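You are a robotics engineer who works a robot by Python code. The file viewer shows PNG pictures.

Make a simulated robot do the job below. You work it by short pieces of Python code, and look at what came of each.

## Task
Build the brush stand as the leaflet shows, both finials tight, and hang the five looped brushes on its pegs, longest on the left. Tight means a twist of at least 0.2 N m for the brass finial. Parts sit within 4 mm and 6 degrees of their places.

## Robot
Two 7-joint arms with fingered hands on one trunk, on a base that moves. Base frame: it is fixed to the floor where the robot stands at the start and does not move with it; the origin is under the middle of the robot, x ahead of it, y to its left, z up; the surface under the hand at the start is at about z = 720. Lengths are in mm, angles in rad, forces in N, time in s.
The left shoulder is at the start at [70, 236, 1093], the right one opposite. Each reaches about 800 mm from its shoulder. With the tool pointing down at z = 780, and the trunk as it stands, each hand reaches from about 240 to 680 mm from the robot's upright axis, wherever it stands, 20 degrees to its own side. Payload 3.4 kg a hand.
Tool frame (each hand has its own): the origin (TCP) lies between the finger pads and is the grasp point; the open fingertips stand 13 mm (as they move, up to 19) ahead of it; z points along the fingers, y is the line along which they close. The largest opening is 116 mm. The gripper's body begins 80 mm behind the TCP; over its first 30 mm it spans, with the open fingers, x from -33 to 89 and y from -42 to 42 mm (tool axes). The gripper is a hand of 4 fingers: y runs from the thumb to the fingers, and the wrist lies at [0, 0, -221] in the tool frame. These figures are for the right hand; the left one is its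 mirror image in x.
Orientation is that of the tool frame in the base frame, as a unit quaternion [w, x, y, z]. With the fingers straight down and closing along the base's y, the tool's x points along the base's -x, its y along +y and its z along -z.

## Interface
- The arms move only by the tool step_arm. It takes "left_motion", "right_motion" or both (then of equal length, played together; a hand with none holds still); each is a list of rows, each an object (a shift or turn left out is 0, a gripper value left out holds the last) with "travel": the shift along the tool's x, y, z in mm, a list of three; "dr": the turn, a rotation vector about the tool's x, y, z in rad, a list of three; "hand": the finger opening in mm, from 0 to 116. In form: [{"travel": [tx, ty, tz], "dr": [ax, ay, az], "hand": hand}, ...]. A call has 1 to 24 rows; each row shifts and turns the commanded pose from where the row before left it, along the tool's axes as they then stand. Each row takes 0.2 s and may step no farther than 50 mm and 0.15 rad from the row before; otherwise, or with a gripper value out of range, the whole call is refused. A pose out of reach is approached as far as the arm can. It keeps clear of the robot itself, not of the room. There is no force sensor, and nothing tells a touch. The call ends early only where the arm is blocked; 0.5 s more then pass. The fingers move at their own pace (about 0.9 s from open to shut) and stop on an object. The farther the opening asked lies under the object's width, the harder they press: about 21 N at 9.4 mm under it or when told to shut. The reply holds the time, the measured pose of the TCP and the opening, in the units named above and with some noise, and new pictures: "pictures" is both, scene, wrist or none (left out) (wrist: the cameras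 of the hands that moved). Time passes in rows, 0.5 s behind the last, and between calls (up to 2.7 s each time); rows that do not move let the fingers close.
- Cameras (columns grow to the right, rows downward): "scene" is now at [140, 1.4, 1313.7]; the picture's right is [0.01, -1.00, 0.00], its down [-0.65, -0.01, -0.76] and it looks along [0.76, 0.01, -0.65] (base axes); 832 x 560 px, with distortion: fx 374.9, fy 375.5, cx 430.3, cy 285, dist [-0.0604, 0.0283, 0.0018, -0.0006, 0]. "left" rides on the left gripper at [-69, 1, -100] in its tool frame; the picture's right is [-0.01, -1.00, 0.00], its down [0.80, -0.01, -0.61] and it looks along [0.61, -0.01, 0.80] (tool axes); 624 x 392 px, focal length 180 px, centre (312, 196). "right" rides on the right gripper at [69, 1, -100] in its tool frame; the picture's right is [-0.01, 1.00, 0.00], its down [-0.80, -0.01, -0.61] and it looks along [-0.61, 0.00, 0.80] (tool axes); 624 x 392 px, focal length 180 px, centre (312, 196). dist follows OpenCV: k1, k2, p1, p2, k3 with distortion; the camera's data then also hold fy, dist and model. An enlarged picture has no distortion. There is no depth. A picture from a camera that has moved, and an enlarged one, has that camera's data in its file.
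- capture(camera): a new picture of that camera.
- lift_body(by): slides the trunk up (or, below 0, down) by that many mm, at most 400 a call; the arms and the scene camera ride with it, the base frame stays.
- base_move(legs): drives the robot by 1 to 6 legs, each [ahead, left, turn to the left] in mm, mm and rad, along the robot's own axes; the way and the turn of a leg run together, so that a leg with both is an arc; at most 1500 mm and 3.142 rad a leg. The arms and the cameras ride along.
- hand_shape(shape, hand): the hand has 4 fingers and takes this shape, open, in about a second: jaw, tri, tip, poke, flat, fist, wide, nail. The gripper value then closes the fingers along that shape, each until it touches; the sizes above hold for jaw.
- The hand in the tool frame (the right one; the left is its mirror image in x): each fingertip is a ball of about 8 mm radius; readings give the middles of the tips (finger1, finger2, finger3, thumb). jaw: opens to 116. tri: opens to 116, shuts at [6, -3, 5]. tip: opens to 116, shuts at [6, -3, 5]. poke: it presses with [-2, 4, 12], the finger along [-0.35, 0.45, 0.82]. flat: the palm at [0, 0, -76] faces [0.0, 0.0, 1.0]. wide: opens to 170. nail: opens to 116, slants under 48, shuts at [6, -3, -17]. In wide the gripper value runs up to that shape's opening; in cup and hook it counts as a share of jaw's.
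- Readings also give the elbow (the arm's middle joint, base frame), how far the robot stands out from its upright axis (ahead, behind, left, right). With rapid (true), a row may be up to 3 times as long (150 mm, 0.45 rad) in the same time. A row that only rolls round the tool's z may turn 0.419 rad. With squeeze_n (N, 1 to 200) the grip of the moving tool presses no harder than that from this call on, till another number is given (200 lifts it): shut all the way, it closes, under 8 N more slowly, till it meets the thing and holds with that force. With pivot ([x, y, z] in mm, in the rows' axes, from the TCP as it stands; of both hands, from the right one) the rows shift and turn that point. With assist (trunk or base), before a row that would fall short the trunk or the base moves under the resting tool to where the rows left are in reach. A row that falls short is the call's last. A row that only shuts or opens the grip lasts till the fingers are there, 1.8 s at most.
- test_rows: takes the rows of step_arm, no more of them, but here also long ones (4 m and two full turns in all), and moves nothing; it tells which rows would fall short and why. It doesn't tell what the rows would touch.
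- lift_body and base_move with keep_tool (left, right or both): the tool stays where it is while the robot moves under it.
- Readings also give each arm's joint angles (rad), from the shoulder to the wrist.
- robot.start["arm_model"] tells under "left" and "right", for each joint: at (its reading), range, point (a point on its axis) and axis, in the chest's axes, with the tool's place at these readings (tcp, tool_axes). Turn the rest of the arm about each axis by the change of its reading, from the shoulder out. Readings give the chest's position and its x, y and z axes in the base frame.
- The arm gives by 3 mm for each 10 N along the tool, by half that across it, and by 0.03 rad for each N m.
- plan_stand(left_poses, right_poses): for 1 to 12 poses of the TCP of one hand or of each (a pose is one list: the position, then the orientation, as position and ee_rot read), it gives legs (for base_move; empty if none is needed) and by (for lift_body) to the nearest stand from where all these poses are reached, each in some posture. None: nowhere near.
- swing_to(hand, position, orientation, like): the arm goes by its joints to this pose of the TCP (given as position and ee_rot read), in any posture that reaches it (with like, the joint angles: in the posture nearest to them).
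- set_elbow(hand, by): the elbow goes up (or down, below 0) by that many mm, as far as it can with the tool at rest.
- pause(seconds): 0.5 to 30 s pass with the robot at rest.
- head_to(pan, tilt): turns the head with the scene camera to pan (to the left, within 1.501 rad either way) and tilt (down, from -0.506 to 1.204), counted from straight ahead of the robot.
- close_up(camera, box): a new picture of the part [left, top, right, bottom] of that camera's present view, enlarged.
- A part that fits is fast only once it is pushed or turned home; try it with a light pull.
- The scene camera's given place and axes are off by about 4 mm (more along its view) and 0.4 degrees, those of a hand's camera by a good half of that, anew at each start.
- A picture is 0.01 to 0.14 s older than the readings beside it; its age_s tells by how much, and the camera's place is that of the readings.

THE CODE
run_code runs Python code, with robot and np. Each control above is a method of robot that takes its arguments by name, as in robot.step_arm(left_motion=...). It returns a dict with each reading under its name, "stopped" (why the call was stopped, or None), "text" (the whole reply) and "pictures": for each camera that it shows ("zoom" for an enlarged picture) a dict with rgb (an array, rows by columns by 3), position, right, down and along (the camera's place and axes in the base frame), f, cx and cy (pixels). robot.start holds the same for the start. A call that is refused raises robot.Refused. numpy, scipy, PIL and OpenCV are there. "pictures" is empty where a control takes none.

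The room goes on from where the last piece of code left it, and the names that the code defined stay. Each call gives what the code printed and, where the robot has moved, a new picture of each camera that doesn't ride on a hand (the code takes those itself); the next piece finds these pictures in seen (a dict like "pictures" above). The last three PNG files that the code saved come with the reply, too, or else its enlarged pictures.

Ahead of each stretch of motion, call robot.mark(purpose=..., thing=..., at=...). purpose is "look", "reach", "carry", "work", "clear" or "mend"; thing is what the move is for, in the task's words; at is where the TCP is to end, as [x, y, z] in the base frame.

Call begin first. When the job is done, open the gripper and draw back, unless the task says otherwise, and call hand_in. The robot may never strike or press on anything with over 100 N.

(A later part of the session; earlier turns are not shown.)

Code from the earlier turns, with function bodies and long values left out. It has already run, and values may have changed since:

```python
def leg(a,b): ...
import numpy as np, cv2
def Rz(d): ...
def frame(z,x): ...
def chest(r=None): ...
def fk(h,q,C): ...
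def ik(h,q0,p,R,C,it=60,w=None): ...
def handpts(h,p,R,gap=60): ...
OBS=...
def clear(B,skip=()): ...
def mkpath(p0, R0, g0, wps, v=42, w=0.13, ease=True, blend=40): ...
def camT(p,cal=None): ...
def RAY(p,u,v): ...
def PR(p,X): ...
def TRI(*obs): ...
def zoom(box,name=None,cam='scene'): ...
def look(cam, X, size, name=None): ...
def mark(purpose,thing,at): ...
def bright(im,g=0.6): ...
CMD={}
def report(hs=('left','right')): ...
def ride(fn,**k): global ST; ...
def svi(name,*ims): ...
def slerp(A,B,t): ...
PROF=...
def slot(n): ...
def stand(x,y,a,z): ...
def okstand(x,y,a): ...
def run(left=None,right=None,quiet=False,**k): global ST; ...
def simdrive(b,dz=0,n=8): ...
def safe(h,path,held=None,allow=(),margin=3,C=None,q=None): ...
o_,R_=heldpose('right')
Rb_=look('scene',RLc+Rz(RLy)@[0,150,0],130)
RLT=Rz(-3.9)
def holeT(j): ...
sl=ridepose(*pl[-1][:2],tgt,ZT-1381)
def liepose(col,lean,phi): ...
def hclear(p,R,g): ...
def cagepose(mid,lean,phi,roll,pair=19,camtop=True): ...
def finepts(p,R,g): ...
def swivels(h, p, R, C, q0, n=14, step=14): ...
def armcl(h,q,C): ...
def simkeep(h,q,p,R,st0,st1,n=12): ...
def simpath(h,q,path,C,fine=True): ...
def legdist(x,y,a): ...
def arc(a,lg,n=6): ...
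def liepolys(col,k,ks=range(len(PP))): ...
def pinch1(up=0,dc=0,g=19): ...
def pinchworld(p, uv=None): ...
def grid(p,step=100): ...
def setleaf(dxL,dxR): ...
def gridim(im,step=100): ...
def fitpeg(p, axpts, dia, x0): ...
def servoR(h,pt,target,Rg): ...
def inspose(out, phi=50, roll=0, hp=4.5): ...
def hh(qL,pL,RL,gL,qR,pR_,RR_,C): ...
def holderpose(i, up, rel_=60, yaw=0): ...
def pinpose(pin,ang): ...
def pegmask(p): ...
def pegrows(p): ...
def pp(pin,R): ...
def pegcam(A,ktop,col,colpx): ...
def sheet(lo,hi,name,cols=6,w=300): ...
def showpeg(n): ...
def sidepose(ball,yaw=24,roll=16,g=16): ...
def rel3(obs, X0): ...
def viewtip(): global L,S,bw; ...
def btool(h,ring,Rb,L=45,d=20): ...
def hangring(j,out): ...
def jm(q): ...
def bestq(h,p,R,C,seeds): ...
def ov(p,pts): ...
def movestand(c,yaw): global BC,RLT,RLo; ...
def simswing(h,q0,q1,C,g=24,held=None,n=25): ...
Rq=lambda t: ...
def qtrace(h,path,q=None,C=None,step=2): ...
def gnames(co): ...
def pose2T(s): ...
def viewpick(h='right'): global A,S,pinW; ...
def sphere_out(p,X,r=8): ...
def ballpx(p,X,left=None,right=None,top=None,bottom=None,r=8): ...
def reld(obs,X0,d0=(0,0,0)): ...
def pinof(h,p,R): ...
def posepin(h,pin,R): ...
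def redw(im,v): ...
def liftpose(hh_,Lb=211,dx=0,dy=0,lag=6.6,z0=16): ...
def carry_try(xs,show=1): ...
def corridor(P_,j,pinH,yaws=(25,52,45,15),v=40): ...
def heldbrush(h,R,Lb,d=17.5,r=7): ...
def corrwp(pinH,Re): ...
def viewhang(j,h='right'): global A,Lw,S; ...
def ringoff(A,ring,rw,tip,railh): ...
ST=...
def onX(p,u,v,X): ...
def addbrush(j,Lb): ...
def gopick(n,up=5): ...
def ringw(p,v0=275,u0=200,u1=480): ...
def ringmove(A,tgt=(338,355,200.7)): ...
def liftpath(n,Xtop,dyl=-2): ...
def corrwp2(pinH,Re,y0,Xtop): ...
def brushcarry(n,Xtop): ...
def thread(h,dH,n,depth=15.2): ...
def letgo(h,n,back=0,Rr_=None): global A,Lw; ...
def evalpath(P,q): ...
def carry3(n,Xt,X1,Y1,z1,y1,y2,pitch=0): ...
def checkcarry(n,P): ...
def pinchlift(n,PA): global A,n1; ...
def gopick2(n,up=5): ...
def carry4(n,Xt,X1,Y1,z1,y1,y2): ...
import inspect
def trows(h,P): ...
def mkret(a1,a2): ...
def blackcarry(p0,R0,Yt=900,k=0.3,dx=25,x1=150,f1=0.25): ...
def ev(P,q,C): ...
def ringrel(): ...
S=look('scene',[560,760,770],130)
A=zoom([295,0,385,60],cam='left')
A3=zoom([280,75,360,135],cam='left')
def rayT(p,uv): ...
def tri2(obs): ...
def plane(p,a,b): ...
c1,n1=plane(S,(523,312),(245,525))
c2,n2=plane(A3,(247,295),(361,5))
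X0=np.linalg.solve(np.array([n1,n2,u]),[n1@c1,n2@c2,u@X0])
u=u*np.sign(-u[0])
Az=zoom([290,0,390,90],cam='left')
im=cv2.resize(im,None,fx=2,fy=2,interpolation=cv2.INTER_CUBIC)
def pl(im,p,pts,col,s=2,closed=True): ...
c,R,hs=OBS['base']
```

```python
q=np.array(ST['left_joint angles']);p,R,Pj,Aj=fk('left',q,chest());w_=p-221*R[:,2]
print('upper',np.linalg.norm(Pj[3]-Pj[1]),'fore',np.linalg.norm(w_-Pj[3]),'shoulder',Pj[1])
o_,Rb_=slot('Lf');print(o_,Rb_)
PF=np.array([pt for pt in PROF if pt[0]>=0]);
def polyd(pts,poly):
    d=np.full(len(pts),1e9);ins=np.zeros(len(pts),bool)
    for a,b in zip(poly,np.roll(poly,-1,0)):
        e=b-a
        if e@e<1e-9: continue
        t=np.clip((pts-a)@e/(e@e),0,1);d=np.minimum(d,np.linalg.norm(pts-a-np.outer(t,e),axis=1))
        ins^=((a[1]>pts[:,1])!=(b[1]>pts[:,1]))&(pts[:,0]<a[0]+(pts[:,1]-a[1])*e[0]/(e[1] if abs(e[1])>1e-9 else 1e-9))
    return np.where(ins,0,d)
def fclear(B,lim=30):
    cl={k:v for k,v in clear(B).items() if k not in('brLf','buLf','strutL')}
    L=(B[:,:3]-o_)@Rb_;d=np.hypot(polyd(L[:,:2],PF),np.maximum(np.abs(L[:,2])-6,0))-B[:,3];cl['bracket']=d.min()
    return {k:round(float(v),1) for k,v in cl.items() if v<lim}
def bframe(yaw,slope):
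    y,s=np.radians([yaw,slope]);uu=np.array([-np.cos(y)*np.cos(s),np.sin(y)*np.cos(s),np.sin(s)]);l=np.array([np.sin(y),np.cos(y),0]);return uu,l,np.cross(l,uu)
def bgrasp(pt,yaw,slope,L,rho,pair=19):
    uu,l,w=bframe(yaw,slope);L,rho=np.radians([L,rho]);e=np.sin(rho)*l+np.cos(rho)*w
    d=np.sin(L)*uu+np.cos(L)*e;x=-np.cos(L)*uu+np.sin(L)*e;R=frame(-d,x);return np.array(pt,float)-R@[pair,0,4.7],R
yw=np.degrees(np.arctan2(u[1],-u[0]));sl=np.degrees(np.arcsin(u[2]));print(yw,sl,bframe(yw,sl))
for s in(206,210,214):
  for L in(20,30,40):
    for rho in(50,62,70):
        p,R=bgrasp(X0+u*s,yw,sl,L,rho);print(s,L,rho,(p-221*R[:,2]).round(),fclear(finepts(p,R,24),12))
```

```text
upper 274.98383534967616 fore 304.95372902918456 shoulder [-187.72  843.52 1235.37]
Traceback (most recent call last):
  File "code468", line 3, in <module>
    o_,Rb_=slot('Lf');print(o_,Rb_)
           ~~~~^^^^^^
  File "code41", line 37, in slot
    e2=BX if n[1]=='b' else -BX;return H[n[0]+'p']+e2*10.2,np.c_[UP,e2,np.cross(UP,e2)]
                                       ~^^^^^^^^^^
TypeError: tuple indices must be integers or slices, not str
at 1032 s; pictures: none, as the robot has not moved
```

```python
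Rb_=np.array(OBS['brLf'][1]);o_=OBS['brLf'][0]-Rb_@[33.5,7,0];print(o_)
PF=np.array([pt for pt in PROF if pt[0]>=0]);
def polyd(pts,poly):
    d=np.full(len(pts),1e9);ins=np.zeros(len(pts),bool)
    for a,b in zip(poly,np.roll(poly,-1,0)):
        e=b-a
        if e@e<1e-9: continue
        t=np.clip((pts-a)@e/(e@e),0,1);d=np.minimum(d,np.linalg.norm(pts-a-np.outer(t,e),axis=1))
        ins^=((a[1]>pts[:,1])!=(b[1]>pts[:,1]))&(pts[:,0]<a[0]+(pts[:,1]-a[1])*e[0]/(e[1] if abs(e[1])>1e-9 else 1e-9))
    return np.where(ins,0,d)
def fclear(B,lim=30):
    cl={k:v for k,v in clear(B).items() if k not in('brLf','buLf','strutL')}
    L=(B[:,:3]-o_)@Rb_;d=np.hypot(polyd(L[:,:2],PF),np.maximum(np.abs(L[:,2])-6,0))-B[:,3];cl['bracket']=d.min()
    return {k:round(float(v),1) for k,v in cl.items() if v<lim}
def bframe(yaw,slope):
    y,s=np.radians([yaw,slope]);uu=np.array([-np.cos(y)*np.cos(s),np.sin(y)*np.cos(s),np.sin(s)]);l=np.array([np.sin(y),np.cos(y),0]);return uu,l,np.cross(l,uu)
def bgrasp(pt,yaw,slope,L,rho,pair=19):
    uu,l,w=bframe(yaw,slope);L,rho=np.radians([L,rho]);e=np.sin(rho)*l+np.cos(rho)*w
    d=np.sin(L)*uu+np.cos(L)*e;x=-np.cos(L)*uu+np.sin(L)*e;R=frame(-d,x);return np.array(pt,float)-R@[pair,0,4.7],R
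yw=np.degrees(np.arctan2(u[1],-u[0]));sl=np.degrees(np.arcsin(u[2]));print(yw,sl,bframe(yw,sl))
for s in(206,210,214):
  for L in(20,30,40):
    for rho in(50,62,70):
        p,R=bgrasp(X0+u*s,yw,sl,L,rho);print(s,L,rho,(p-221*R[:,2]).round(),fclear(finepts(p,R,24),12))
# ring roll from the two views
Sr=look('scene',X0-9.5*u,45);Ar=look('left',X0-9.5*u,45)
uu,l,w=bframe(yw,sl);ims=[]
for P_ in(Sr,Ar):
    im=bright(P_['rgb'],0.65).copy()
    for ang,col in((45,(0,255,0)),(55,(255,255,0)),(65,(0,255,255))):
        v=np.cos(np.radians(ang))*l-np.sin(np.radians(ang))*w
        pl(im,P_,[X0-8.7*u+8.65*(np.cos(a)*u+np.sin(a)*v) for a in np.arange(8)*np.pi/4],col,s=1)
    ims.append(im)
svi('a.png',ims[0]);svi('b.png',ims[1])
```

```text
[455.36 837.6  749.5 ]
24.881511978691748 11.587597134141882 (array([-0.89,  0.41,  0.2 ]), array([0.42, 0.91, 0.  ]), array([ 0.18, -0.08,  0.98]))
206 20 50 [418. 999. 928.] {'base': 6.3, 'bracket': -1.1}
206 20 62 [ 422. 1024.  893.] {'base': 4.0, 'bracket': -0.8}
206 20 70 [ 422. 1037.  867.] {'base': 0.1, 'bracket': -0.3}
206 30 50 [ 379. 1001.  922.] {'base': 6.3, 'bracket': -1.1}
206 30 62 [ 382. 1023.  890.] {'base': 4.0, 'bracket': -0.4}
206 30 70 [ 383. 1035.  867.] {'base': 0.3, 'bracket': 0.3}
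206 40 50 [341. 997. 912.] {'base': 6.3, 'bracket': -1.1}
206 40 62 [ 344. 1017.  885.] {'base': 4.0, 'bracket': -0.3}
206 40 70 [ 344. 1027.  865.] {'base': 0.7, 'bracket': 0.4}
210 20 50 [ 415. 1001.  928.] {'base': 7.1, 'bracket': 2.5}
210 20 62 [ 418. 1026.  893.] {'base': 4.8, 'bracket': 2.9}
210 20 70 [ 418. 1039.  868.] {'base': 1.2, 'bracket': 3.3}
210 30 50 [ 376. 1003.  923.] {'base': 7.1, 'bracket': 2.5}
210 30 62 [ 379. 1025.  891.] {'base': 4.8, 'bracket': 3.3}
210 30 70 [ 379. 1037.  868.] {'base': 1.6, 'bracket': 3.9}
210 40 50 [338. 999. 913.] {'base': 7.1, 'bracket': 2.5}
210 40 62 [ 340. 1018.  886.] {'base': 4.8, 'bracket': 3.3}
210 40 70 [ 341. 1028.  866.] {'base': 2.7, 'bracket': 4.0}
214 20 50 [ 411. 1003.  929.] {'base': 7.9, 'bracket': 6.1}
214 20 62 [ 415. 1028.  894.] {'base': 5.7, 'bracket': 6.7}
214 20 70 [ 415. 1040.  869.] {'base': 2.1, 'bracket': 7.0}
214 30 50 [ 372. 1004.  924.] {'base': 7.9, 'bracket': 6.1}
214 30 62 [ 375. 1027.  892.] {'base': 5.7, 'bracket': 6.9}
214 30 70 [ 376. 1038.  869.] {'base': 3.4, 'bracket': 7.6}
214 40 50 [ 334. 1001.  914.] {'base': 7.9, 'bracket': 6.2}
214 40 62 [ 337. 1020.  887.] {'base': 5.7, 'bracket': 6.9}
214 40 70 [ 337. 1030.  867.] {'base': 4.7, 'bracket': 7.6}
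at 1032 s; pictures: a.png, b.png
```

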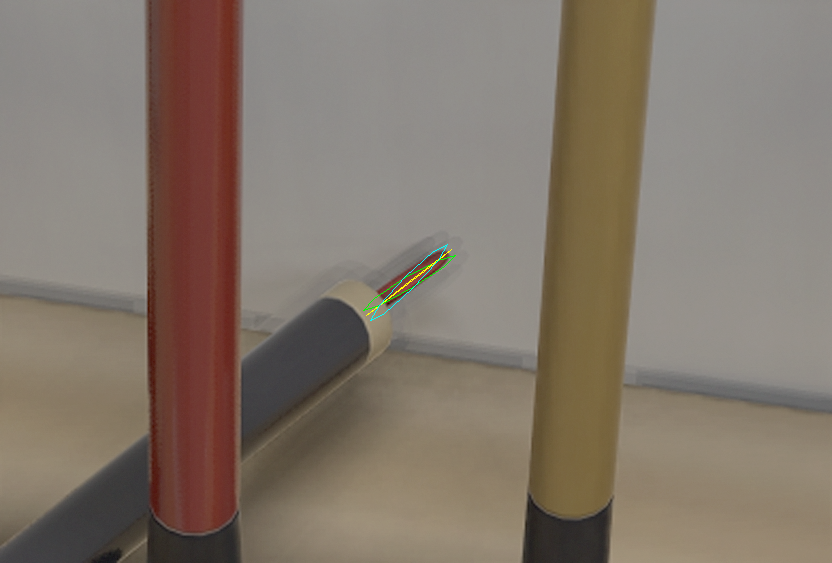

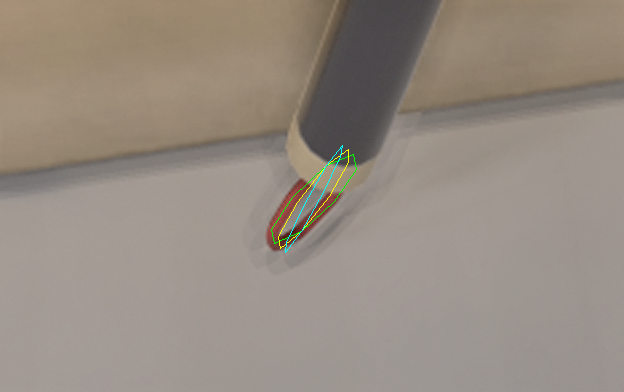

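```python
SG=211;L1=35;R1a=60;R1b=25
yw2=12.9;u2=bframe(yw2,0)[0];EDGE=np.array([407.3,824.6,755.9]);SE=133
G1=bgrasp(X0+u*SG,yw,sl,L1,R1a)
for L in(25,35,45):
  for rho in(20,25,30):
    p,R=bgrasp(EDGE+u2*(SG-SE),yw2,0,L,rho);print('end',L,rho,(p-221*R[:,2]).round(),fclear(finepts(p,R,24),35))
for d_ in(40,50,58):
    p,R=bgrasp(EDGE+u2*(151-SE),yw2,0,0,d_);print('g2',d_,(p-221*R[:,2]).round(),fclear(finepts(p,R,24),35))
def hangpose(out,y,sfront=151,dz=0):
    ring=holeT(0)-RLT[:,0]*out;z=Rz(-y)@RLT[:,0];R=frame(z,np.array([0,0,1.]))
    return ring-[0,0,sfront+9.5-dz]-R@[19,0,4.7],R
for y in(30,36,42,48):
    for out in(44,18):
        p,R=hangpose(out,y,dz=-4*(out<20));print('hang',y,out,(p-221*R[:,2]).round(),fclear(finepts(p,R,20 if out<20 else 10),35))
```

```text
end 25 20 [237. 933. 941.] {'leaf': 14.4, 'table': 5.8, 'plate': 8.0}
end 25 25 [240. 948. 934.] {'leaf': 20.7, 'table': 4.8, 'plate': 6.0}
end 25 30 [243. 963. 926.] {'leaf': 27.6, 'table': 3.8, 'plate': 4.1}
end 35 20 [203. 932. 919.] {'leaf': 7.8, 'table': 0.4, 'plate': 2.3}
end 35 25 [206. 946. 914.] {'leaf': 13.2, 'table': -0.5, 'holder': 33.6, 'plate': 0.0}
end 35 30 [209. 959. 907.] {'leaf': 19.2, 'table': -1.1, 'holder': 31.7, 'plate': -1.9}
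end 45 20 [174. 929. 893.] {'leaf': 3.2, 'table': -4.4, 'holder': 10.5, 'plate': -2.5}
end 45 25 [176. 941. 888.] {'leaf': 6.9, 'table': -5.1, 'holder': 9.8, 'plate': -5.3}
end 45 30 [179. 952. 882.] {'leaf': 8.1, 'table': -5.5, 'holder': 9.0, 'plate': -7.0}
g2 40 [404. 974. 929.] {'table': 14.9, 'base': 2.0, 'trayin': 22.5, 'plate': 22.0, 'bracket': 19.4}
g2 50 [ 410. 1001.  901.] {'table': 12.4, 'base': 1.1, 'trayin': 23.5, 'plate': 19.9, 'bracket': 20.8}
g2 58 [ 414. 1019.  876.] {'table': 10.7, 'base': 0.8, 'trayin': 24.5, 'plate': 18.5, 'bracket': 21.9}
hang 30 44 [218. 902. 847.] {'leaf': 2.6, 'table': 31.2, 'plate': 29.7, 'hung1': 29.7}
hang 30 18 [244. 901. 843.] {'leaf': 9.8, 'table': 27.2, 'postL': 15.5, 'brLb': 34.0, 'plate': 25.7, 'hung1': 16.2, 'bracket': 13.7}
hang 36 44 [231. 921. 847.] {'leaf': 20.6, 'table': 31.2, 'plate': 29.7, 'hung1': 31.0}
hang 36 18 [257. 921. 843.] {'leaf': 32.5, 'table': 27.2, 'postL': 12.2, 'brLb': 31.5, 'plate': 26.2, 'hung1': 17.4, 'bracket': 10.9}
hang 42 44 [247. 939. 847.] {'table': 31.2, 'plate': 31.1, 'hung1': 32.3, 'bracket': 32.9}
hang 42 18 [273. 939. 843.] {'table': 27.2, 'postL': 8.5, 'brLb': 28.4, 'plate': 29.4, 'hung1': 18.8, 'bracket': 7.8}
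hang 48 44 [264. 956. 847.] {'table': 31.2, 'postL': 33.3, 'plate': 34.0, 'hung1': 33.7, 'bracket': 28.4}
hang 48 18 [290. 955. 843.] {'table': 27.2, 'base': 31.6, 'postL': 4.8, 'brLb': 24.8, 'hung1': 20.3, 'bracket': 3.6}
at 1032 s; pictures: none, as the robot has not moved
```

```python
L1=25;G1=bgrasp(X0+u*SG,yw,sl,L1,R1a)
STM=[-95,680,8,1135];CM=stand(*STM)
def pullpath(P0,n=8,s=SG,end=None,L=L1):
    end=EDGE+u2*(s-SE) if end is None else end;W=[]
    for t in np.linspace(0,1,n+1)[1:]:
        e=t*t*(3-2*t);a=np.clip((e-0.05)/0.7,0,1);b=np.clip((e-0.35)/0.65,0,1)
        pt=P0+(end-P0)*e;pt[2]=P0[2]+(end[2]-P0[2])*b+6*np.sin(np.pi*min(e/0.8,1))*(1-b)
        W.append((pt,yw+(yw2-yw)*a,sl*(1-b)*(1-0.25*min(e/0.35,1)),R1a+(R1b-R1a)*e))
    return W
def brushballs(pt,yaw,slope,s0):
    uu=bframe(yaw,slope)[0];ss=np.arange(-14,232,4.)
    return np.c_[pt+np.outer(ss-s0,uu),np.interp(ss,[-14,0,164,190,205,232],[5,6.2,6.2,7.2,8.2,2])]
W=pullpath(X0+u*SG)
for pt,a,b,c in W:
    p,R=bgrasp(pt,a,b,L1,c);print(pt.round(1),round(a,1),round(b,1),round(c),'brush',fclear(brushballs(pt,a,b,SG),6),'hand',fclear(finepts(p,R,14),15))
G2=bgrasp(EDGE+u2*(151-SE),yw2,0,0,52)
q=np.array(ST['left_joint angles'])
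p0,R0=CMD['left'];WAIT=(np.array([275,905,1030.]),slerp(R0,G1[1],0.45),24)
Pw=mkpath(p0,R0,0,[(p0+[-25,22,14],slerp(R0,G1[1],0.05),10),WAIT]);qw=safe('left',Pw);trows('left',Pw)
pw,Rw_,_,_=fk('left',qw,CM);print('after ride',pw)
Pg=mkpath(pw,Rw_,24,[(G1[0]-95*G1[1][:,2]+[0,0,15],G1[1],26),(G1[0]-35*G1[1][:,2],G1[1],26)])
qa=qtrace('left',Pg+[(*G1,26)]+[(*bgrasp(pt,a,b,L1,c),0) for pt,a,b,c in W]+[(*G2,24)],q=qw,C=CM,step=2);print(armcl('left',qa,CM))
qh,ep,er=ik('left',qa,*hangpose(44,39),CM,it=200);print(qh,ep,armcl('left',qh,CM))
qr=np.array(ST['right_joint angles']);pr,Rr,_,_=fk('right',qr,CM);print(pr,armcl('right',qr,CM),{k:round(v) for k,v in clear(handpts('right',pr,Rr,40)).items() if v<100},okstand(*STM[:3]))
```

```text
[404.7 831.1 781. ] 24.9 11.2 58 brush {'wall': 0.1, 'base': -0.5, 'trayin': -1.4, 'bracket': 5.9} hand {'base': 10.9, 'bracket': 9.1}
[396.  832.4 783.5] 23.1 10.3 55 brush {'wall': 5.3, 'base': 2.7, 'trayin': 0.6} hand {}
[383.7 834.2 785.7] 20.3 9.0 49 brush {'trayin': 2.9} hand {}
[369.6 836.3 778.7] 17.2 6.7 42 brush {'base': 4.3, 'trayin': -0.1} hand {}
[355.5 838.4 768.9] 14.0 4.2 36 brush {'base': 0.5, 'trayin': 2.8, 'bracket': 4.2} hand {}
[343.3 840.2 761.7] 12.9 2.1 30 brush {'base': -0.7, 'trayin': 4.1, 'bracket': 3.4} hand {'table': 13.4, 'plate': 11.9}
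[334.6 841.5 757.5] 12.9 0.6 27 brush {'base': -0.1, 'trayin': 3.3, 'bracket': 3.9} hand {'table': 8.6, 'plate': 7.4}
[331.3 842.  755.9] 12.9 0.0 25 brush {'base': 0.2, 'trayin': 3.2, 'bracket': 4.2} hand {'table': 6.9, 'plate': 5.9}
left 6 rows; ik err 0.0 q [1.34, 1.03, -1.32, 1.61, 1.86, -1.21, -1.42] q2max 1.03 elbow [ -73.03 1091.53 1204.48] {'hand-leaf': (21, 2), 'hand-pegin0': (22, 0)}
every row is in reach
left fingertips at the last pose, as now bent (base frame): [[1324.0, 239.0, 1022.0], [1338.0, 206.0, 1035.0], [1348.0, 209.0, 1030.0], [1335.0, 241.0, 1017.0]]
after ride [404.21 955.17 931.12]
0 [403.0, 951.0, 922.0] [1.31, 1.01, -1.32, 1.56, 1.91, -1.21, -1.45] 0.0
2 [399.0, 936.0, 890.0] [1.2, 0.93, -1.31, 1.39, 2.11, -1.24, -1.58] 0.0
4 [394.0, 919.0, 856.0] [1.1, 0.81, -1.29, 1.16, 2.28, -1.32, -1.7] 0.0
6 [391.0, 875.0, 809.0] [1.01, 0.69, -1.3, 1.08, 2.31, -1.26, -1.75] 0.0
8 [389.0, 836.0, 782.0] [0.97, 0.62, -1.32, 1.07, 2.28, -1.18, -1.75] 0.0
10 [377.0, 837.0, 785.0] [0.98, 0.72, -1.36, 1.28, 2.2, -1.05, -1.67] 0.0
12 [350.0, 840.0, 778.0] [1.02, 0.91, -1.48, 1.65, 1.93, -0.77, -1.42] 0.1
14 [324.0, 843.0, 759.0] [1.09, 1.0, -1.66, 1.9, 1.39, -0.59, -0.97] 0.2
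16 [312.0, 845.0, 752.0] [1.08, 1.01, -1.69, 1.99, 1.12, -0.6, -0.77] 0.0
17 [372.0, 836.0, 759.0] [1.08, 0.54, -1.51, 0.98, 2.29, -1.25, -1.83] 0.3
(114, 'postL')
[ 0.55  0.82 -1.25  1.74  1.11  0.34 -1.85] 0.0018868681575222074 (22, 'leaf')
[348.2  366.43 902.15] (103, 'leaf') {'leaf': 35} True
at 1032 s; pictures: scene
```

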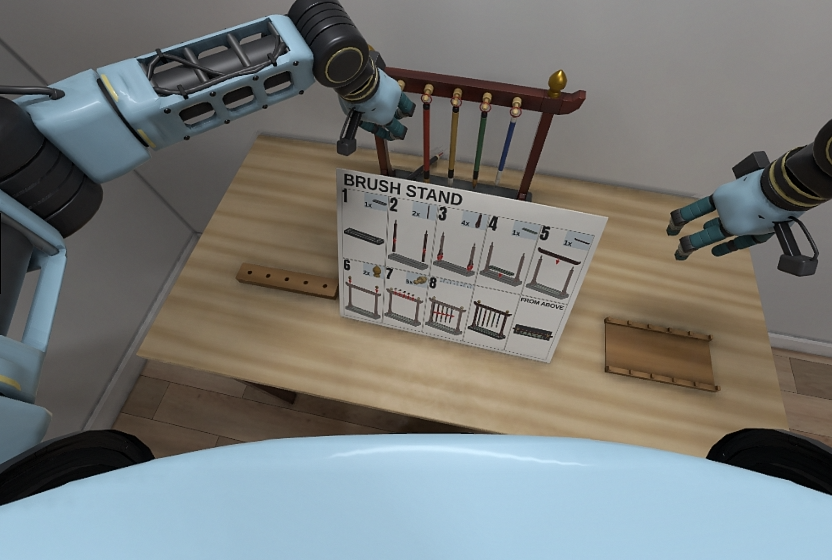

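```python
print([np.round(j['range'],2).tolist() for j in robot.start['arm_model']['left']['joints']] if 'joints' in robot.start['arm_model']['left'] else robot.start['arm_model']['left'].keys())
def HB4(sf=151):
    ss=np.arange(-14,236,6.);return np.c_[19+sf-ss,0*ss,0*ss+4.7,np.interp(ss,[-14,-9,0,164,190,205,236],[5,9.6,6.2,6.2,7.2,8.2,2])]
def uppath(p0,R0,y=39,sf=151,out=46):
    pe,Re_=hangpose(out,y,sf)
    wp=[(p0+[-3,0,6],R0,0),(p0+[-10,0,22],slerp(R0,Re_,0.08),0),(p0+[-25,-3,48],slerp(R0,Re_,0.33),0),(p0+[-36,-8,68],slerp(R0,Re_,0.62),0),(np.array([345,pe[1]+22,838]),slerp(R0,Re_,0.88),0),(pe+[-25,8,-2],Re_,0),(pe,Re_,0)]
    pa=mkpath(p0,R0,0,wp[:2],v=9,w=0.05)
    return [(p,R,0) for p,R,g in pa+mkpath(*pa[-1],wp[2:],v=22,w=0.11,blend=10)]
Pu=uppath(*G2)
def heldW(p,R,sf=151): B=HB4(sf);B[:,:3]=B[:,:3]@R.T+p;return B
for i,(p,R,g) in enumerate(Pu): print(i,p.round(),'ring',(p+R@[179.5,0,4.7]).round(),fclear(heldW(p,R),22),fclear(finepts(p,R,12),22))
for st in([-95,665,8,1135],[-95,665,8,1050],[-95,600,11,1080],[-110,760,0,1080]):
    Cx=stand(*st);q,ep,_=ik('left',qa,*G2,Cx,it=200);print(st,ep);qe=qtrace('left',Pu,q=q,C=Cx,step=3);print(armcl('left',qe,Cx),fk('left',qe,Cx)[2][3])
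```

```text
dict_keys(['at', 'range', 'point', 'axis', 'slides', 'tcp', 'tool_axes'])
0 [370. 836. 763.] ring [544. 793. 760.] {'base': 4.1, 'postL': 9.2, 'brLb': 15.9, 'buLb': 15.9, 'trayin': 2.6, 'bracket': 4.9} {'table': 20.5, 'base': 3.4, 'bracket': 20.0}
1 [367. 836. 769.] ring [542. 794. 773.] {'base': 12.1, 'postL': 9.0, 'brLb': 15.6, 'buLb': 15.6, 'trayin': 5.5, 'bracket': 5.9} {'base': 9.8}
2 [365. 836. 775.] ring [539. 796. 786.] {'base': 19.8, 'postL': 8.9, 'brLb': 15.3, 'buLb': 17.3, 'trayin': 13.4, 'bracket': 8.0} {'base': 16.5}
3 [363. 836. 779.] ring [537. 797. 796.] {'postL': 8.5, 'brLb': 14.9, 'buLb': 20.7, 'trayin': 19.8, 'bracket': 8.7} {'base': 21.1}
4 [362. 836. 781.] ring [536. 797. 800.] {'postL': 8.4, 'brLb': 14.7, 'bracket': 9.0} {}
5 [360. 836. 784.] ring [533. 799. 813.] {'postL': 8.5, 'brLb': 14.5, 'bracket': 8.7} {}
6 [356. 835. 791.] ring [526. 802. 837.] {'postL': 8.1, 'brLb': 14.5, 'bracket': 9.8} {}
7 [352. 835. 798.] ring [518. 805. 861.] {'postL': 7.6, 'bracket': 17.6} {}
8 [348. 834. 804.] ring [507. 808. 884.] {'postL': 7.3} {}
9 [346. 833. 810.] ring [496. 810. 905.] {'postL': 7.0} {}
10 [343. 832. 814.] ring [484. 812. 924.] {'postL': 6.8} {}
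11 [341. 831. 818.] ring [470. 814. 942.] {'postL': 4.6} {}
12 [338. 829. 823.] ring [454. 816. 959.] {'postL': 3.6} {}
13 [336. 828. 827.] ring [439. 817. 974.] {'postL': 12.7} {'leaf': 21.1}
14 [339. 823. 830.] ring [425. 815. 987.] {} {'leaf': 16.0}
15 [341. 819. 833.] ring [411. 812. 998.] {} {'leaf': 11.3}
16 [343. 814. 835.] ring [ 397.  809. 1007.] {} {'leaf': 6.4}
17 [347. 809. 838.] ring [ 383.  805. 1014.] {} {'leaf': 3.2}
18 [365. 802. 842.] ring [ 383.  798. 1021.] {} {'leaf': 13.2}
19 [384. 795. 845.] ring [ 388.  792. 1025.] {} {'leaf': 21.0}
20 [398. 790. 847.] ring [ 402.  787. 1026.] {'pegin0': 9.7} {}
21 [405. 788. 847.] ring [ 409.  785. 1027.] {'trayin': 20.1, 'pegin0': 2.8} {}
[-95, 665, 8, 1135] 0.003986189684523599
0 [370.0, 836.0, 763.0] [1.08, 0.58, -1.51, 0.98, 2.3, -1.27, -1.85] 0.0
3 [363.0, 836.0, 779.0] [1.08, 0.72, -1.5, 1.23, 2.27, -1.13, -1.82] 0.0
6 [356.0, 835.0, 791.0] [1.05, 0.87, -1.48, 1.47, 2.21, -0.93, -1.85] 0.0
9 [346.0, 833.0, 810.0] [0.96, 1.06, -1.45, 1.78, 2.13, -0.59, -1.95] 0.0
12 [338.0, 829.0, 823.0] [0.78, 1.16, -1.37, 1.96, 2.14, -0.27, -2.23] 0.0
15 [341.0, 819.0, 833.0] [0.26, 1.07, -0.91, 2.01, 2.29, -0.13, -2.78] 0.1
18 [365.0, 802.0, 842.0] [-0.17, 0.5, -0.34, 1.9, 1.87, -0.42, -3.0] 0.0
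21 [405.0, 788.0, 847.0] [-0.14, 0.04, -0.08, 1.76, 1.48, -0.76, -3.0] 9.7
(33, 'leaf') [-72.55 914.15 860.59]
[-95, 665, 8, 1050] 0.0033290275776484673
0 [370.0, 836.0, 763.0] [1.21, 0.71, -1.49, 1.23, 2.31, -1.3, -1.66] 0.0
3 [363.0, 836.0, 779.0] [1.22, 0.83, -1.48, 1.43, 2.27, -1.18, -1.64] 0.2
6 [356.0, 835.0, 791.0] [1.2, 0.96, -1.46, 1.64, 2.21, -0.99, -1.66] 0.0
9 [346.0, 833.0, 810.0] [1.15, 1.15, -1.44, 1.94, 2.09, -0.67, -1.73] 0.0
12 [338.0, 829.0, 823.0] [1.06, 1.28, -1.45, 2.14, 1.95, -0.33, -1.84] 0.0
15 [341.0, 819.0, 833.0] [1.11, 1.29, -1.65, 2.22, 1.83, 0.05, -1.98] 0.1
18 [365.0, 802.0, 842.0] [1.05, 1.16, -1.69, 2.14, 1.71, 0.38, -2.14] 0.0
21 [405.0, 788.0, 847.0] [1.05, 1.01, -1.67, 2.0, 1.7, 0.43, -2.15] 0.1
(24, 'leaf') [  52.14 1143.18  965.09]
[-95, 600, 11, 1080] 0.2774448399353698
0 [370.0, 836.0, 763.0] [1.19, 0.61, -1.49, 0.93, 2.31, -1.45, -1.86] 0.0
3 [363.0, 836.0, 779.0] [1.18, 0.76, -1.47, 1.18, 2.3, -1.32, -1.84] 0.3
6 [356.0, 835.0, 791.0] [1.15, 0.92, -1.44, 1.43, 2.27, -1.13, -1.87] 0.0
9 [346.0, 833.0, 810.0] [1.05, 1.13, -1.38, 1.74, 2.24, -0.8, -2.01] 0.0
12 [338.0, 829.0, 823.0] [0.89, 1.27, -1.31, 1.95, 2.33, -0.48, -2.32] 0.0
15 [341.0, 819.0, 833.0] [0.51, 1.27, -1.02, 2.03, 2.67, -0.25, -2.96] 0.1
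18 [365.0, 802.0, 842.0] [-0.03, 0.83, -0.41, 1.97, 2.2, -0.36, -3.0] 0.1
21 [405.0, 788.0, 847.0] [0.06, 0.59, -0.37, 1.83, 2.0, -0.45, -2.98] 0.1
(35, 'leaf') [-61.78 994.01 849.98]
[-110, 760, 0, 1080] 0.0011290695726009683
0 [370.0, 836.0, 763.0] [1.15, 0.73, -1.51, 1.34, 2.27, -1.07, -1.55] 0.0
3 [363.0, 836.0, 779.0] [1.16, 0.84, -1.51, 1.53, 2.21, -0.94, -1.52] 0.0
6 [356.0, 835.0, 791.0] [1.16, 0.95, -1.53, 1.74, 2.09, -0.75, -1.49] 0.0
9 [346.0, 833.0, 810.0] [1.19, 1.1, -1.61, 2.02, 1.75, -0.42, -1.35] 0.0
12 [338.0, 829.0, 823.0] [0.99, 1.18, -1.51, 2.2, 0.78, -0.25, -0.69] 0.0
15 [341.0, 819.0, 833.0] [0.39, 1.07, -1.02, 2.24, -0.02, -0.28, -0.38] 0.0
18 [365.0, 802.0, 842.0] [0.08, 0.78, -0.74, 2.12, -0.5, -0.19, -0.41] 0.0
21 [405.0, 788.0, 847.0] [0.17, 0.63, -0.74, 1.96, -0.56, -0.12, -0.44] 0.1
(33, 'leaf') [  16.66 1141.99  855.17]
at 1032 s; pictures: none, as the robot has not moved
```

```python
print(np.round(robot.start['arm_model']['left']['range'],2).tolist())
def flip(q): q=np.array(q,float).copy();q[4]-=np.pi*np.sign(q[4]);q[5]*=-1;q[6]-=np.pi*np.sign(q[6]);return q
def uppath(p0,yaw0,d0,y=39,sf=151,out=48):
    pe,Re_=hangpose(out,y,sf);dend=y+1.32-20;W=[]
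    for dp,ya,pi_,f in(([-3,0,7],0,0,0),([-9,1,24],0.3,7,0),([-20,2,46],1,30,0),([-28,0,64],1,56,0.05),(None,1,78,0.3)):
        R=bgrasp([0,0,0],yaw0+(20-yaw0)*ya,-pi_,0,d0+(dend-d0)*f)[1]
        W.append((p0+dp if dp else np.array([352,pe[1]+36,836]),R,0))
    W+=[(pe+[-30,16,-3],bgrasp([0,0,0],20,-90,0,d0+(dend-d0)*0.72)[1],0),(pe,Re_,0)]
    pa=mkpath(p0,bgrasp([0,0,0],yaw0,0,0,d0)[1],0,W[:2],v=9,w=0.05)
    return [(p,R,0) for p,R,g in pa+mkpath(*pa[-1],W[2:],v=22,w=0.11,blend=8)]
Pu=uppath(G2[0],yw2,52)
for i,(p,R,g) in enumerate(Pu): print(i,p.round(),'ring',(p+R@[179.5,0,4.7]).round(),fclear(heldW(p,R),18),fclear(finepts(p,R,12),22))
for st in([-95,665,8,1135],[-95,620,11,1135]):
    Cx=stand(*st);q,ep,_=ik('left',flip(qa),*G2,Cx,it=200);print(st,ep);qe=qtrace('left',Pu,q=q,C=Cx,step=2);print(armcl('left',qe,Cx),fk('left',qe,Cx)[2][3])
```

```text
[[-1.15, 2.97], [-0.4, 2.57], [-2.57, 2.57], [0.03, 2.51], [-2.86, 2.86], [-2.01, 2.01], [-3.0, 3.0]]
0 [370. 836. 763.] ring [544. 793. 760.] {'base': 4.2, 'postL': 9.2, 'brLb': 15.9, 'buLb': 15.9, 'trayin': 2.6, 'bracket': 5.0} {'table': 20.7, 'base': 3.3, 'bracket': 19.8}
1 [368. 837. 770.] ring [541. 791. 773.] {'base': 12.8, 'postL': 10.3, 'brLb': 17.3, 'buLb': 17.3, 'trayin': 4.6, 'bracket': 6.7} {'base': 9.3, 'bracket': 21.4}
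2 [365. 837. 776.] ring [538. 789. 787.] {'postL': 11.8, 'trayin': 13.1, 'bracket': 10.2} {'base': 15.8}
3 [364. 837. 781.] ring [536. 788. 797.] {'postL': 12.7, 'bracket': 12.1} {'base': 20.5}
4 [363. 837. 783.] ring [535. 788. 802.] {'postL': 13.1, 'bracket': 12.6} {}
5 [362. 838. 786.] ring [531. 786. 815.] {'postL': 14.5, 'bracket': 13.9} {}
6 [359. 838. 792.] ring [523. 784. 839.] {'postL': 17.1, 'bracket': 17.7} {}
7 [356. 838. 797.] ring [514. 782. 862.] {} {}
8 [353. 838. 803.] ring [503. 781. 884.] {} {}
9 [351. 838. 807.] ring [491. 783. 905.] {} {}
10 [349. 838. 812.] ring [479. 787. 924.] {} {}
11 [347. 837. 816.] ring [465. 791. 943.] {} {}
12 [345. 837. 820.] ring [450. 795. 959.] {} {}
13 [345. 835. 824.] ring [436. 799. 974.] {} {}
14 [347. 832. 827.] ring [424. 802. 987.] {} {}
15 [349. 829. 831.] ring [411. 804. 997.] {} {}
16 [351. 826. 834.] ring [ 397.  806. 1006.] {} {}
17 [355. 821. 837.] ring [ 388.  806. 1013.] {} {}
18 [362. 814. 840.] ring [ 383.  805. 1018.] {} {}
19 [370. 807. 843.] ring [ 379.  802. 1022.] {} {}
20 [383. 799. 845.] ring [ 386.  795. 1025.] {} {}
21 [397. 791. 847.] ring [ 400.  788. 1026.] {'pegin0': 11.4} {}
22 [403. 788. 847.] ring [ 407.  785. 1027.] {'pegin0': 4.8} {}
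[-95, 665, 8, 1135] 0.0040209512132094675
0 [370.0, 836.0, 763.0] [1.08, 0.58, -1.51, 0.98, -0.84, 1.28, 1.29] 0.0
2 [365.0, 837.0, 776.0] [1.08, 0.65, -1.49, 1.11, -0.85, 1.23, 1.27] 0.2
4 [363.0, 837.0, 783.0] [1.08, 0.69, -1.48, 1.16, -0.86, 1.2, 1.25] 0.0
6 [359.0, 838.0, 792.0] [1.04, 0.77, -1.44, 1.28, -0.85, 1.12, 1.12] 0.0
8 [353.0, 838.0, 803.0] [0.97, 0.85, -1.38, 1.4, -0.83, 1.04, 0.93] 0.0
10 [349.0, 838.0, 812.0] [0.88, 0.93, -1.3, 1.51, -0.78, 0.93, 0.72] 0.0
12 [345.0, 837.0, 820.0] [0.75, 0.98, -1.21, 1.58, -0.7, 0.84, 0.46] 0.0
14 [347.0, 832.0, 827.0] [0.61, 1.0, -1.1, 1.65, -0.6, 0.73, 0.2] 0.0
16 [351.0, 826.0, 834.0] [0.44, 0.98, -0.96, 1.69, -0.5, 0.64, -0.1] 0.0
18 [362.0, 814.0, 840.0] [0.26, 0.89, -0.82, 1.73, -0.42, 0.51, -0.35] 0.0
20 [383.0, 799.0, 845.0] [0.12, 0.73, -0.69, 1.75, -0.39, 0.36, -0.56] 0.0
22 [403.0, 788.0, 847.0] [0.12, 0.64, -0.68, 1.75, -0.41, 0.23, -0.59] 0.2
(30, 'leaf') [ -33.11 1063.16  910.15]
[-95, 620, 11, 1135] 0.25811424905545655
0 [370.0, 836.0, 763.0] [1.1, 0.49, -1.51, 0.76, -0.84, 1.41, 1.18] 0.0
2 [365.0, 837.0, 776.0] [1.1, 0.58, -1.49, 0.92, -0.84, 1.36, 1.17] 0.0
4 [363.0, 837.0, 783.0] [1.1, 0.62, -1.48, 0.99, -0.84, 1.33, 1.15] 0.0
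6 [359.0, 838.0, 792.0] [1.06, 0.71, -1.44, 1.12, -0.83, 1.25, 1.03] 0.0
8 [353.0, 838.0, 803.0] [1.0, 0.8, -1.37, 1.25, -0.81, 1.17, 0.84] 0.0
10 [349.0, 838.0, 812.0] [0.91, 0.89, -1.3, 1.36, -0.76, 1.07, 0.64] 0.0
12 [345.0, 837.0, 820.0] [0.79, 0.94, -1.21, 1.44, -0.68, 0.98, 0.41] 0.0
14 [347.0, 832.0, 827.0] [0.66, 0.97, -1.11, 1.52, -0.58, 0.87, 0.16] 0.0
16 [351.0, 826.0, 834.0] [0.51, 0.96, -0.99, 1.56, -0.48, 0.78, -0.1] 0.0
18 [362.0, 814.0, 840.0] [0.35, 0.91, -0.86, 1.62, -0.38, 0.64, -0.35] 0.0
20 [383.0, 799.0, 845.0] [0.21, 0.78, -0.74, 1.67, -0.33, 0.47, -0.55] 0.0
22 [403.0, 788.0, 847.0] [0.2, 0.71, -0.72, 1.68, -0.34, 0.33, -0.59] 0.2
(30, 'leaf') [ -41.16 1036.83  923.78]
at 1032 s; pictures: none, as the robot has not moved
```

```python
STM=[-92,665,8,1160];CM=stand(*STM);C0=chest()
q0=np.array(ST['left_joint angles']);p0,R0=CMD['left']
pr,Rr,_,_=fk('right',qr,CM);print(pr,{k:round(v) for k,v in clear(handpts('right',pr,Rr,40)).items() if v<100},okstand(*STM[:3]))
for WP,f in(([275,915,1030.],0.45),([270,935,1010.],0.6),([255,960,990.],0.7)):
    WR=slerp(R0,G1[1],f);qw,ep,_=ik('left',q0,np.array(WP),WR,C0,it=300);qf=flip(qw);print('WAIT',WP,round(ep,1),qf)
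    simswing('left',q0,qf,C0,g=10)
    for BP in([340,860,1040.],[290,900,1060.],[230,930,1070.]):
        qb,ep,_=ik('left',q0,np.array(BP),R0,C0,it=300);print('  via',BP,round(ep,1),end=' ');simswing('left',qb,qf,C0,g=10)
```

```text
[351.2  351.43 927.15] {'leaf': 40} True
WAIT [275, 915, 1030.0] 0.1 [ 1.35  1.04 -1.33  1.59 -1.27  1.21  1.69]
{'hand-railon': (1, np.float64(0.08)), 'hand-pegin0': (-11, np.float64(0.04)), 'hand-pegin1': (26, np.float64(0.04)), 'hand-hung1': (25, np.float64(0.04)), 'hand-postL': (24, np.float64(0.12)), 'hand-tipL': (5, np.float64(0.17)), 'hand-finL': (-9, np.float64(0.12))} [[386.0, 788.0, 1004.0], [463.0, 815.0, 1083.0], [479.0, 815.0, 1167.0], [446.0, 796.0, 1207.0], [390.0, 785.0, 1181.0], [332.0, 819.0, 1106.0], [275.0, 915.0, 1030.0]]
  via [340, 860, 1040.0] 0.0 {'hand-leaf': (39, np.float64(0.0)), 'hand-finL': (37, np.float64(0.17))} [[340.0, 860.0, 1040.0], [423.0, 881.0, 1117.0], [446.0, 871.0, 1199.0], [421.0, 835.0, 1235.0], [374.0, 808.0, 1201.0], [325.0, 828.0, 1117.0], [275.0, 915.0, 1030.0]]
  via [290, 900, 1060.0] 0.1 {} [[290.0, 900.0, 1060.0], [381.0, 918.0, 1136.0], [413.0, 903.0, 1218.0], [397.0, 859.0, 1251.0], [359.0, 822.0, 1214.0], [318.0, 835.0, 1123.0], [275.0, 915.0, 1030.0]]
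  via [230, 930, 1070.0] 0.1 {} [[230.0, 930.0, 1070.0], [332.0, 948.0, 1147.0], [374.0, 929.0, 1228.0], [369.0, 879.0, 1262.0], [341.0, 836.0, 1222.0], [309.0, 841.0, 1127.0], [275.0, 915.0, 1030.0]]
WAIT [270, 935, 1010.0] 0.0 [ 1.27  1.01 -1.31  1.39 -1.1   1.3   1.51]
{'hand-railon': (-2, np.float64(0.08)), 'hand-pegin0': (-12, np.float64(0.04)), 'hand-pegin1': (26, np.float64(0.04)), 'hand-hung1': (25, np.float64(0.04)), 'hand-postL': (18, np.float64(0.12)), 'hand-tipL': (-4, np.float64(0.17)), 'hand-finL': (-13, np.float64(0.21))} [[386.0, 788.0, 1004.0], [466.0, 820.0, 1076.0], [488.0, 832.0, 1151.0], [463.0, 823.0, 1188.0], [411.0, 818.0, 1162.0], [346.0, 850.0, 1089.0], [270.0, 935.0, 1010.0]]
  via [340, 860, 1040.0] 0.0 {'hand-leaf': (39, np.float64(0.0)), 'hand-finL': (33, np.float64(0.17))} [[340.0, 860.0, 1040.0], [426.0, 887.0, 1110.0], [456.0, 888.0, 1185.0], [438.0, 864.0, 1218.0], [395.0, 842.0, 1185.0], [339.0, 860.0, 1101.0], [270.0, 935.0, 1010.0]]
  via [290, 900, 1060.0] 0.1 {} [[290.0, 900.0, 1060.0], [385.0, 924.0, 1130.0], [423.0, 921.0, 1205.0], [415.0, 889.0, 1236.0], [381.0, 858.0, 1199.0], [333.0, 867.0, 1108.0], [270.0, 935.0, 1010.0]]
  via [230, 930, 1070.0] 0.1 {} [[230.0, 930.0, 1070.0], [336.0, 955.0, 1142.0], [384.0, 948.0, 1218.0], [387.0, 910.0, 1248.0], [363.0, 872.0, 1208.0], [324.0, 874.0, 1113.0], [270.0, 935.0, 1010.0]]
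WAIT [255, 960, 990.0] 0.1 [ 1.22  1.   -1.3   1.25 -0.99  1.38  1.37]
{'hand-railon': (-5, np.float64(0.08)), 'hand-pegin0': (-12, np.float64(0.04)), 'hand-pegin1': (27, np.float64(0.04)), 'hand-hung1': (25, np.float64(0.04)), 'hand-postL': (13, np.float64(0.12)), 'hand-tipL': (-10, np.float64(0.17)), 'hand-finL': (-17, np.float64(0.17))} [[386.0, 788.0, 1004.0], [468.0, 826.0, 1069.0], [494.0, 848.0, 1138.0], [472.0, 848.0, 1169.0], [420.0, 849.0, 1141.0], [347.0, 881.0, 1068.0], [255.0, 960.0, 990.0]]
  via [340, 860, 1040.0] 0.0 {'hand-leaf': (39, np.float64(0.0)), 'hand-finL': (32, np.float64(0.12))} [[340.0, 860.0, 1040.0], [429.0, 893.0, 1105.0], [462.0, 904.0, 1173.0], [448.0, 890.0, 1201.0], [405.0, 874.0, 1165.0], [341.0, 891.0, 1080.0], [255.0, 960.0, 990.0]]
  via [290, 900, 1060.0] 0.1 {} [[290.0, 900.0, 1060.0], [388.0, 930.0, 1125.0], [429.0, 937.0, 1194.0], [424.0, 914.0, 1220.0], [390.0, 889.0, 1180.0], [335.0, 898.0, 1088.0], [255.0, 960.0, 990.0]]
  via [230, 930, 1070.0] 0.1 {} [[230.0, 930.0, 1070.0], [339.0, 961.0, 1138.0], [390.0, 964.0, 1208.0], [396.0, 936.0, 1234.0], [373.0, 904.0, 1191.0], [327.0, 906.0, 1094.0], [255.0, 960.0, 990.0]]
at 1032 s; pictures: none, as the robot has not moved
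```

```python
STM=[-92,665,8,1150];CM=stand(*STM)
p0,R0=CMD['left'];WAIT=(np.array([272,915,1030.]),slerp(R0,G1[1],0.45),26)
Pw=mkpath(p0,R0,0,[(p0+[-28,24,26],slerp(R0,G1[1],0.03),10),(p0+[-70,85,40],slerp(R0,G1[1],0.2),20),WAIT]);qw=safe('left',Pw)
mark('mend','black brush',WAIT[0])
run(left=Pw)
simdrive([STM[0],STM[1],np.radians(STM[2])]);simdrive([STM[0],STM[1],np.radians(STM[2])],dz=STM[3]-chest()[0][2])
```

```text
left 7 rows; ik err 0.0 q [1.34, 1.05, -1.33, 1.6, 1.87, -1.21, -1.45] q2max 1.05 elbow [ -78.03 1093.97 1206.02] {'hand-pegin0': (20, 0)}
left at [ 273.15  916.71 1028.4 ] off cmd [ 1.15  1.71 -1.6 ] mrad [6.18 1.52 0.52] gap 25.9 q [1.36, 1.05, -1.34, 1.61, 1.87, -1.22, -1.44] elbow [ -79.39 1095.26 1205.2 ]
drive {'lefthandleaf': (60, np.float64(0.0)), 'righthandleaf': (57, np.float64(0.9)), 'lefthandrailon': (50, np.float64(1.0))} okstand True
drive {'lefthandleaf': (48, np.float64(0.3)), 'righthandleaf': (38, np.float64(0.9)), 'lefthandrailon': (59, np.float64(1.0))} okstand True
at 1033 s; pictures: scene
```

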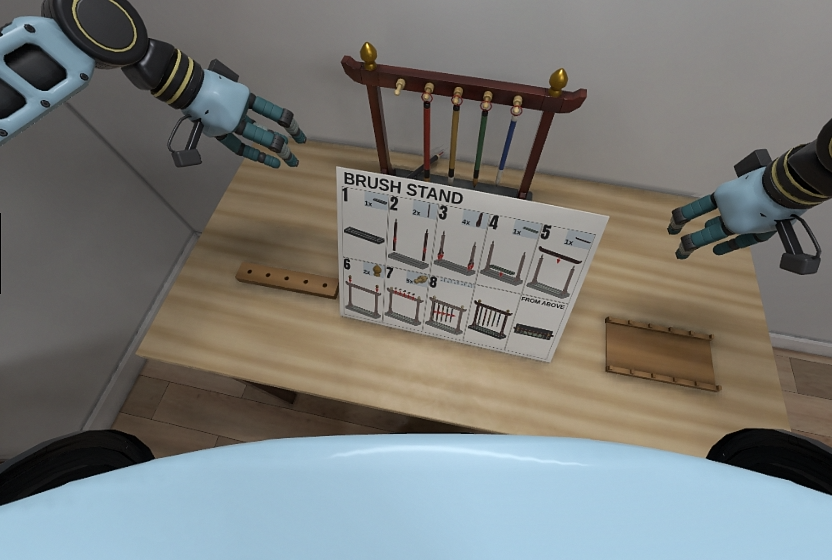

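```python
V1=look('left',X0+u*195,130)
mark('mend','black brush',[404,965,945])
ride(robot.base_move,legs=[leg(pose2T(ST),[STM[0],STM[1],np.radians(STM[2])])])
ride(robot.lift_body,by=float(STM[3]-chest()[0][2]))
report()
V2=look('left',X0+u*195,130)
def drawb(P_,X0_,u_,s=2):
    im=cv2.resize(bright(P_['rgb'],0.6),None,fx=s,fy=s,interpolation=cv2.INTER_CUBIC);c=camT(P_)[0]
    pl(im,P_,[X0_+u_*t for t in(0,234)],(255,255,0),s=s,closed=False)
    for t,r in((0,6.2),(100,6.2),(151,6.2),(164,6.2),(190,7.2),(211,8)):
        e=np.cross(u_,X0_+u_*t-c);e/=np.linalg.norm(e);pl(im,P_,[X0_+u_*t+e*r,X0_+u_*t-e*r],(255,255,0),s=s,closed=False)
    for k in('trayin','base'):
        c_,R,hs=OBS[k];pl(im,P_,[c_+R@[a*hs[0],b*hs[1],hs[2]] for a,b in((1,0.3),(1,1),(-1,1),(-1,0.3))],(0,255,0),s=s,closed=False)
    pl(im,P_,[o_+Rb_@[a,b,-6] for a,b in PF],(0,255,255),s=s)
    return im
svi('a.png',drawb(V1,X0,u));svi('b.png',drawb(V2,X0,u))
```

```text
robot [-98.88 665.29   0.14] 0.142 chest z 1232.3
robot [-98.88 665.29   0.14] 0.142 chest z 1150.9
left at [403.78 951.67 948.9 ] off cmd [ 1.25  1.64 -1.6 ] mrad [6.26 1.16 0.52] gap 25.9 q [1.35, 1.05, -1.32, 1.61, 1.86, -1.22, -1.44] elbow [  66.41 1150.65 1121.1 ]
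right at [354.99 353.1  917.6 ] off cmd [ 0.94  1.08 -4.22] mrad [-3.27  4.46 -9.61] gap 37.0 q [0.65, 1.63, -0.73, 2.17, 1.48, -1.33, -1.12] elbow [  63.67  173.35 1163.7 ]
at 1037 s; pictures: scene, a.png, b.png
```

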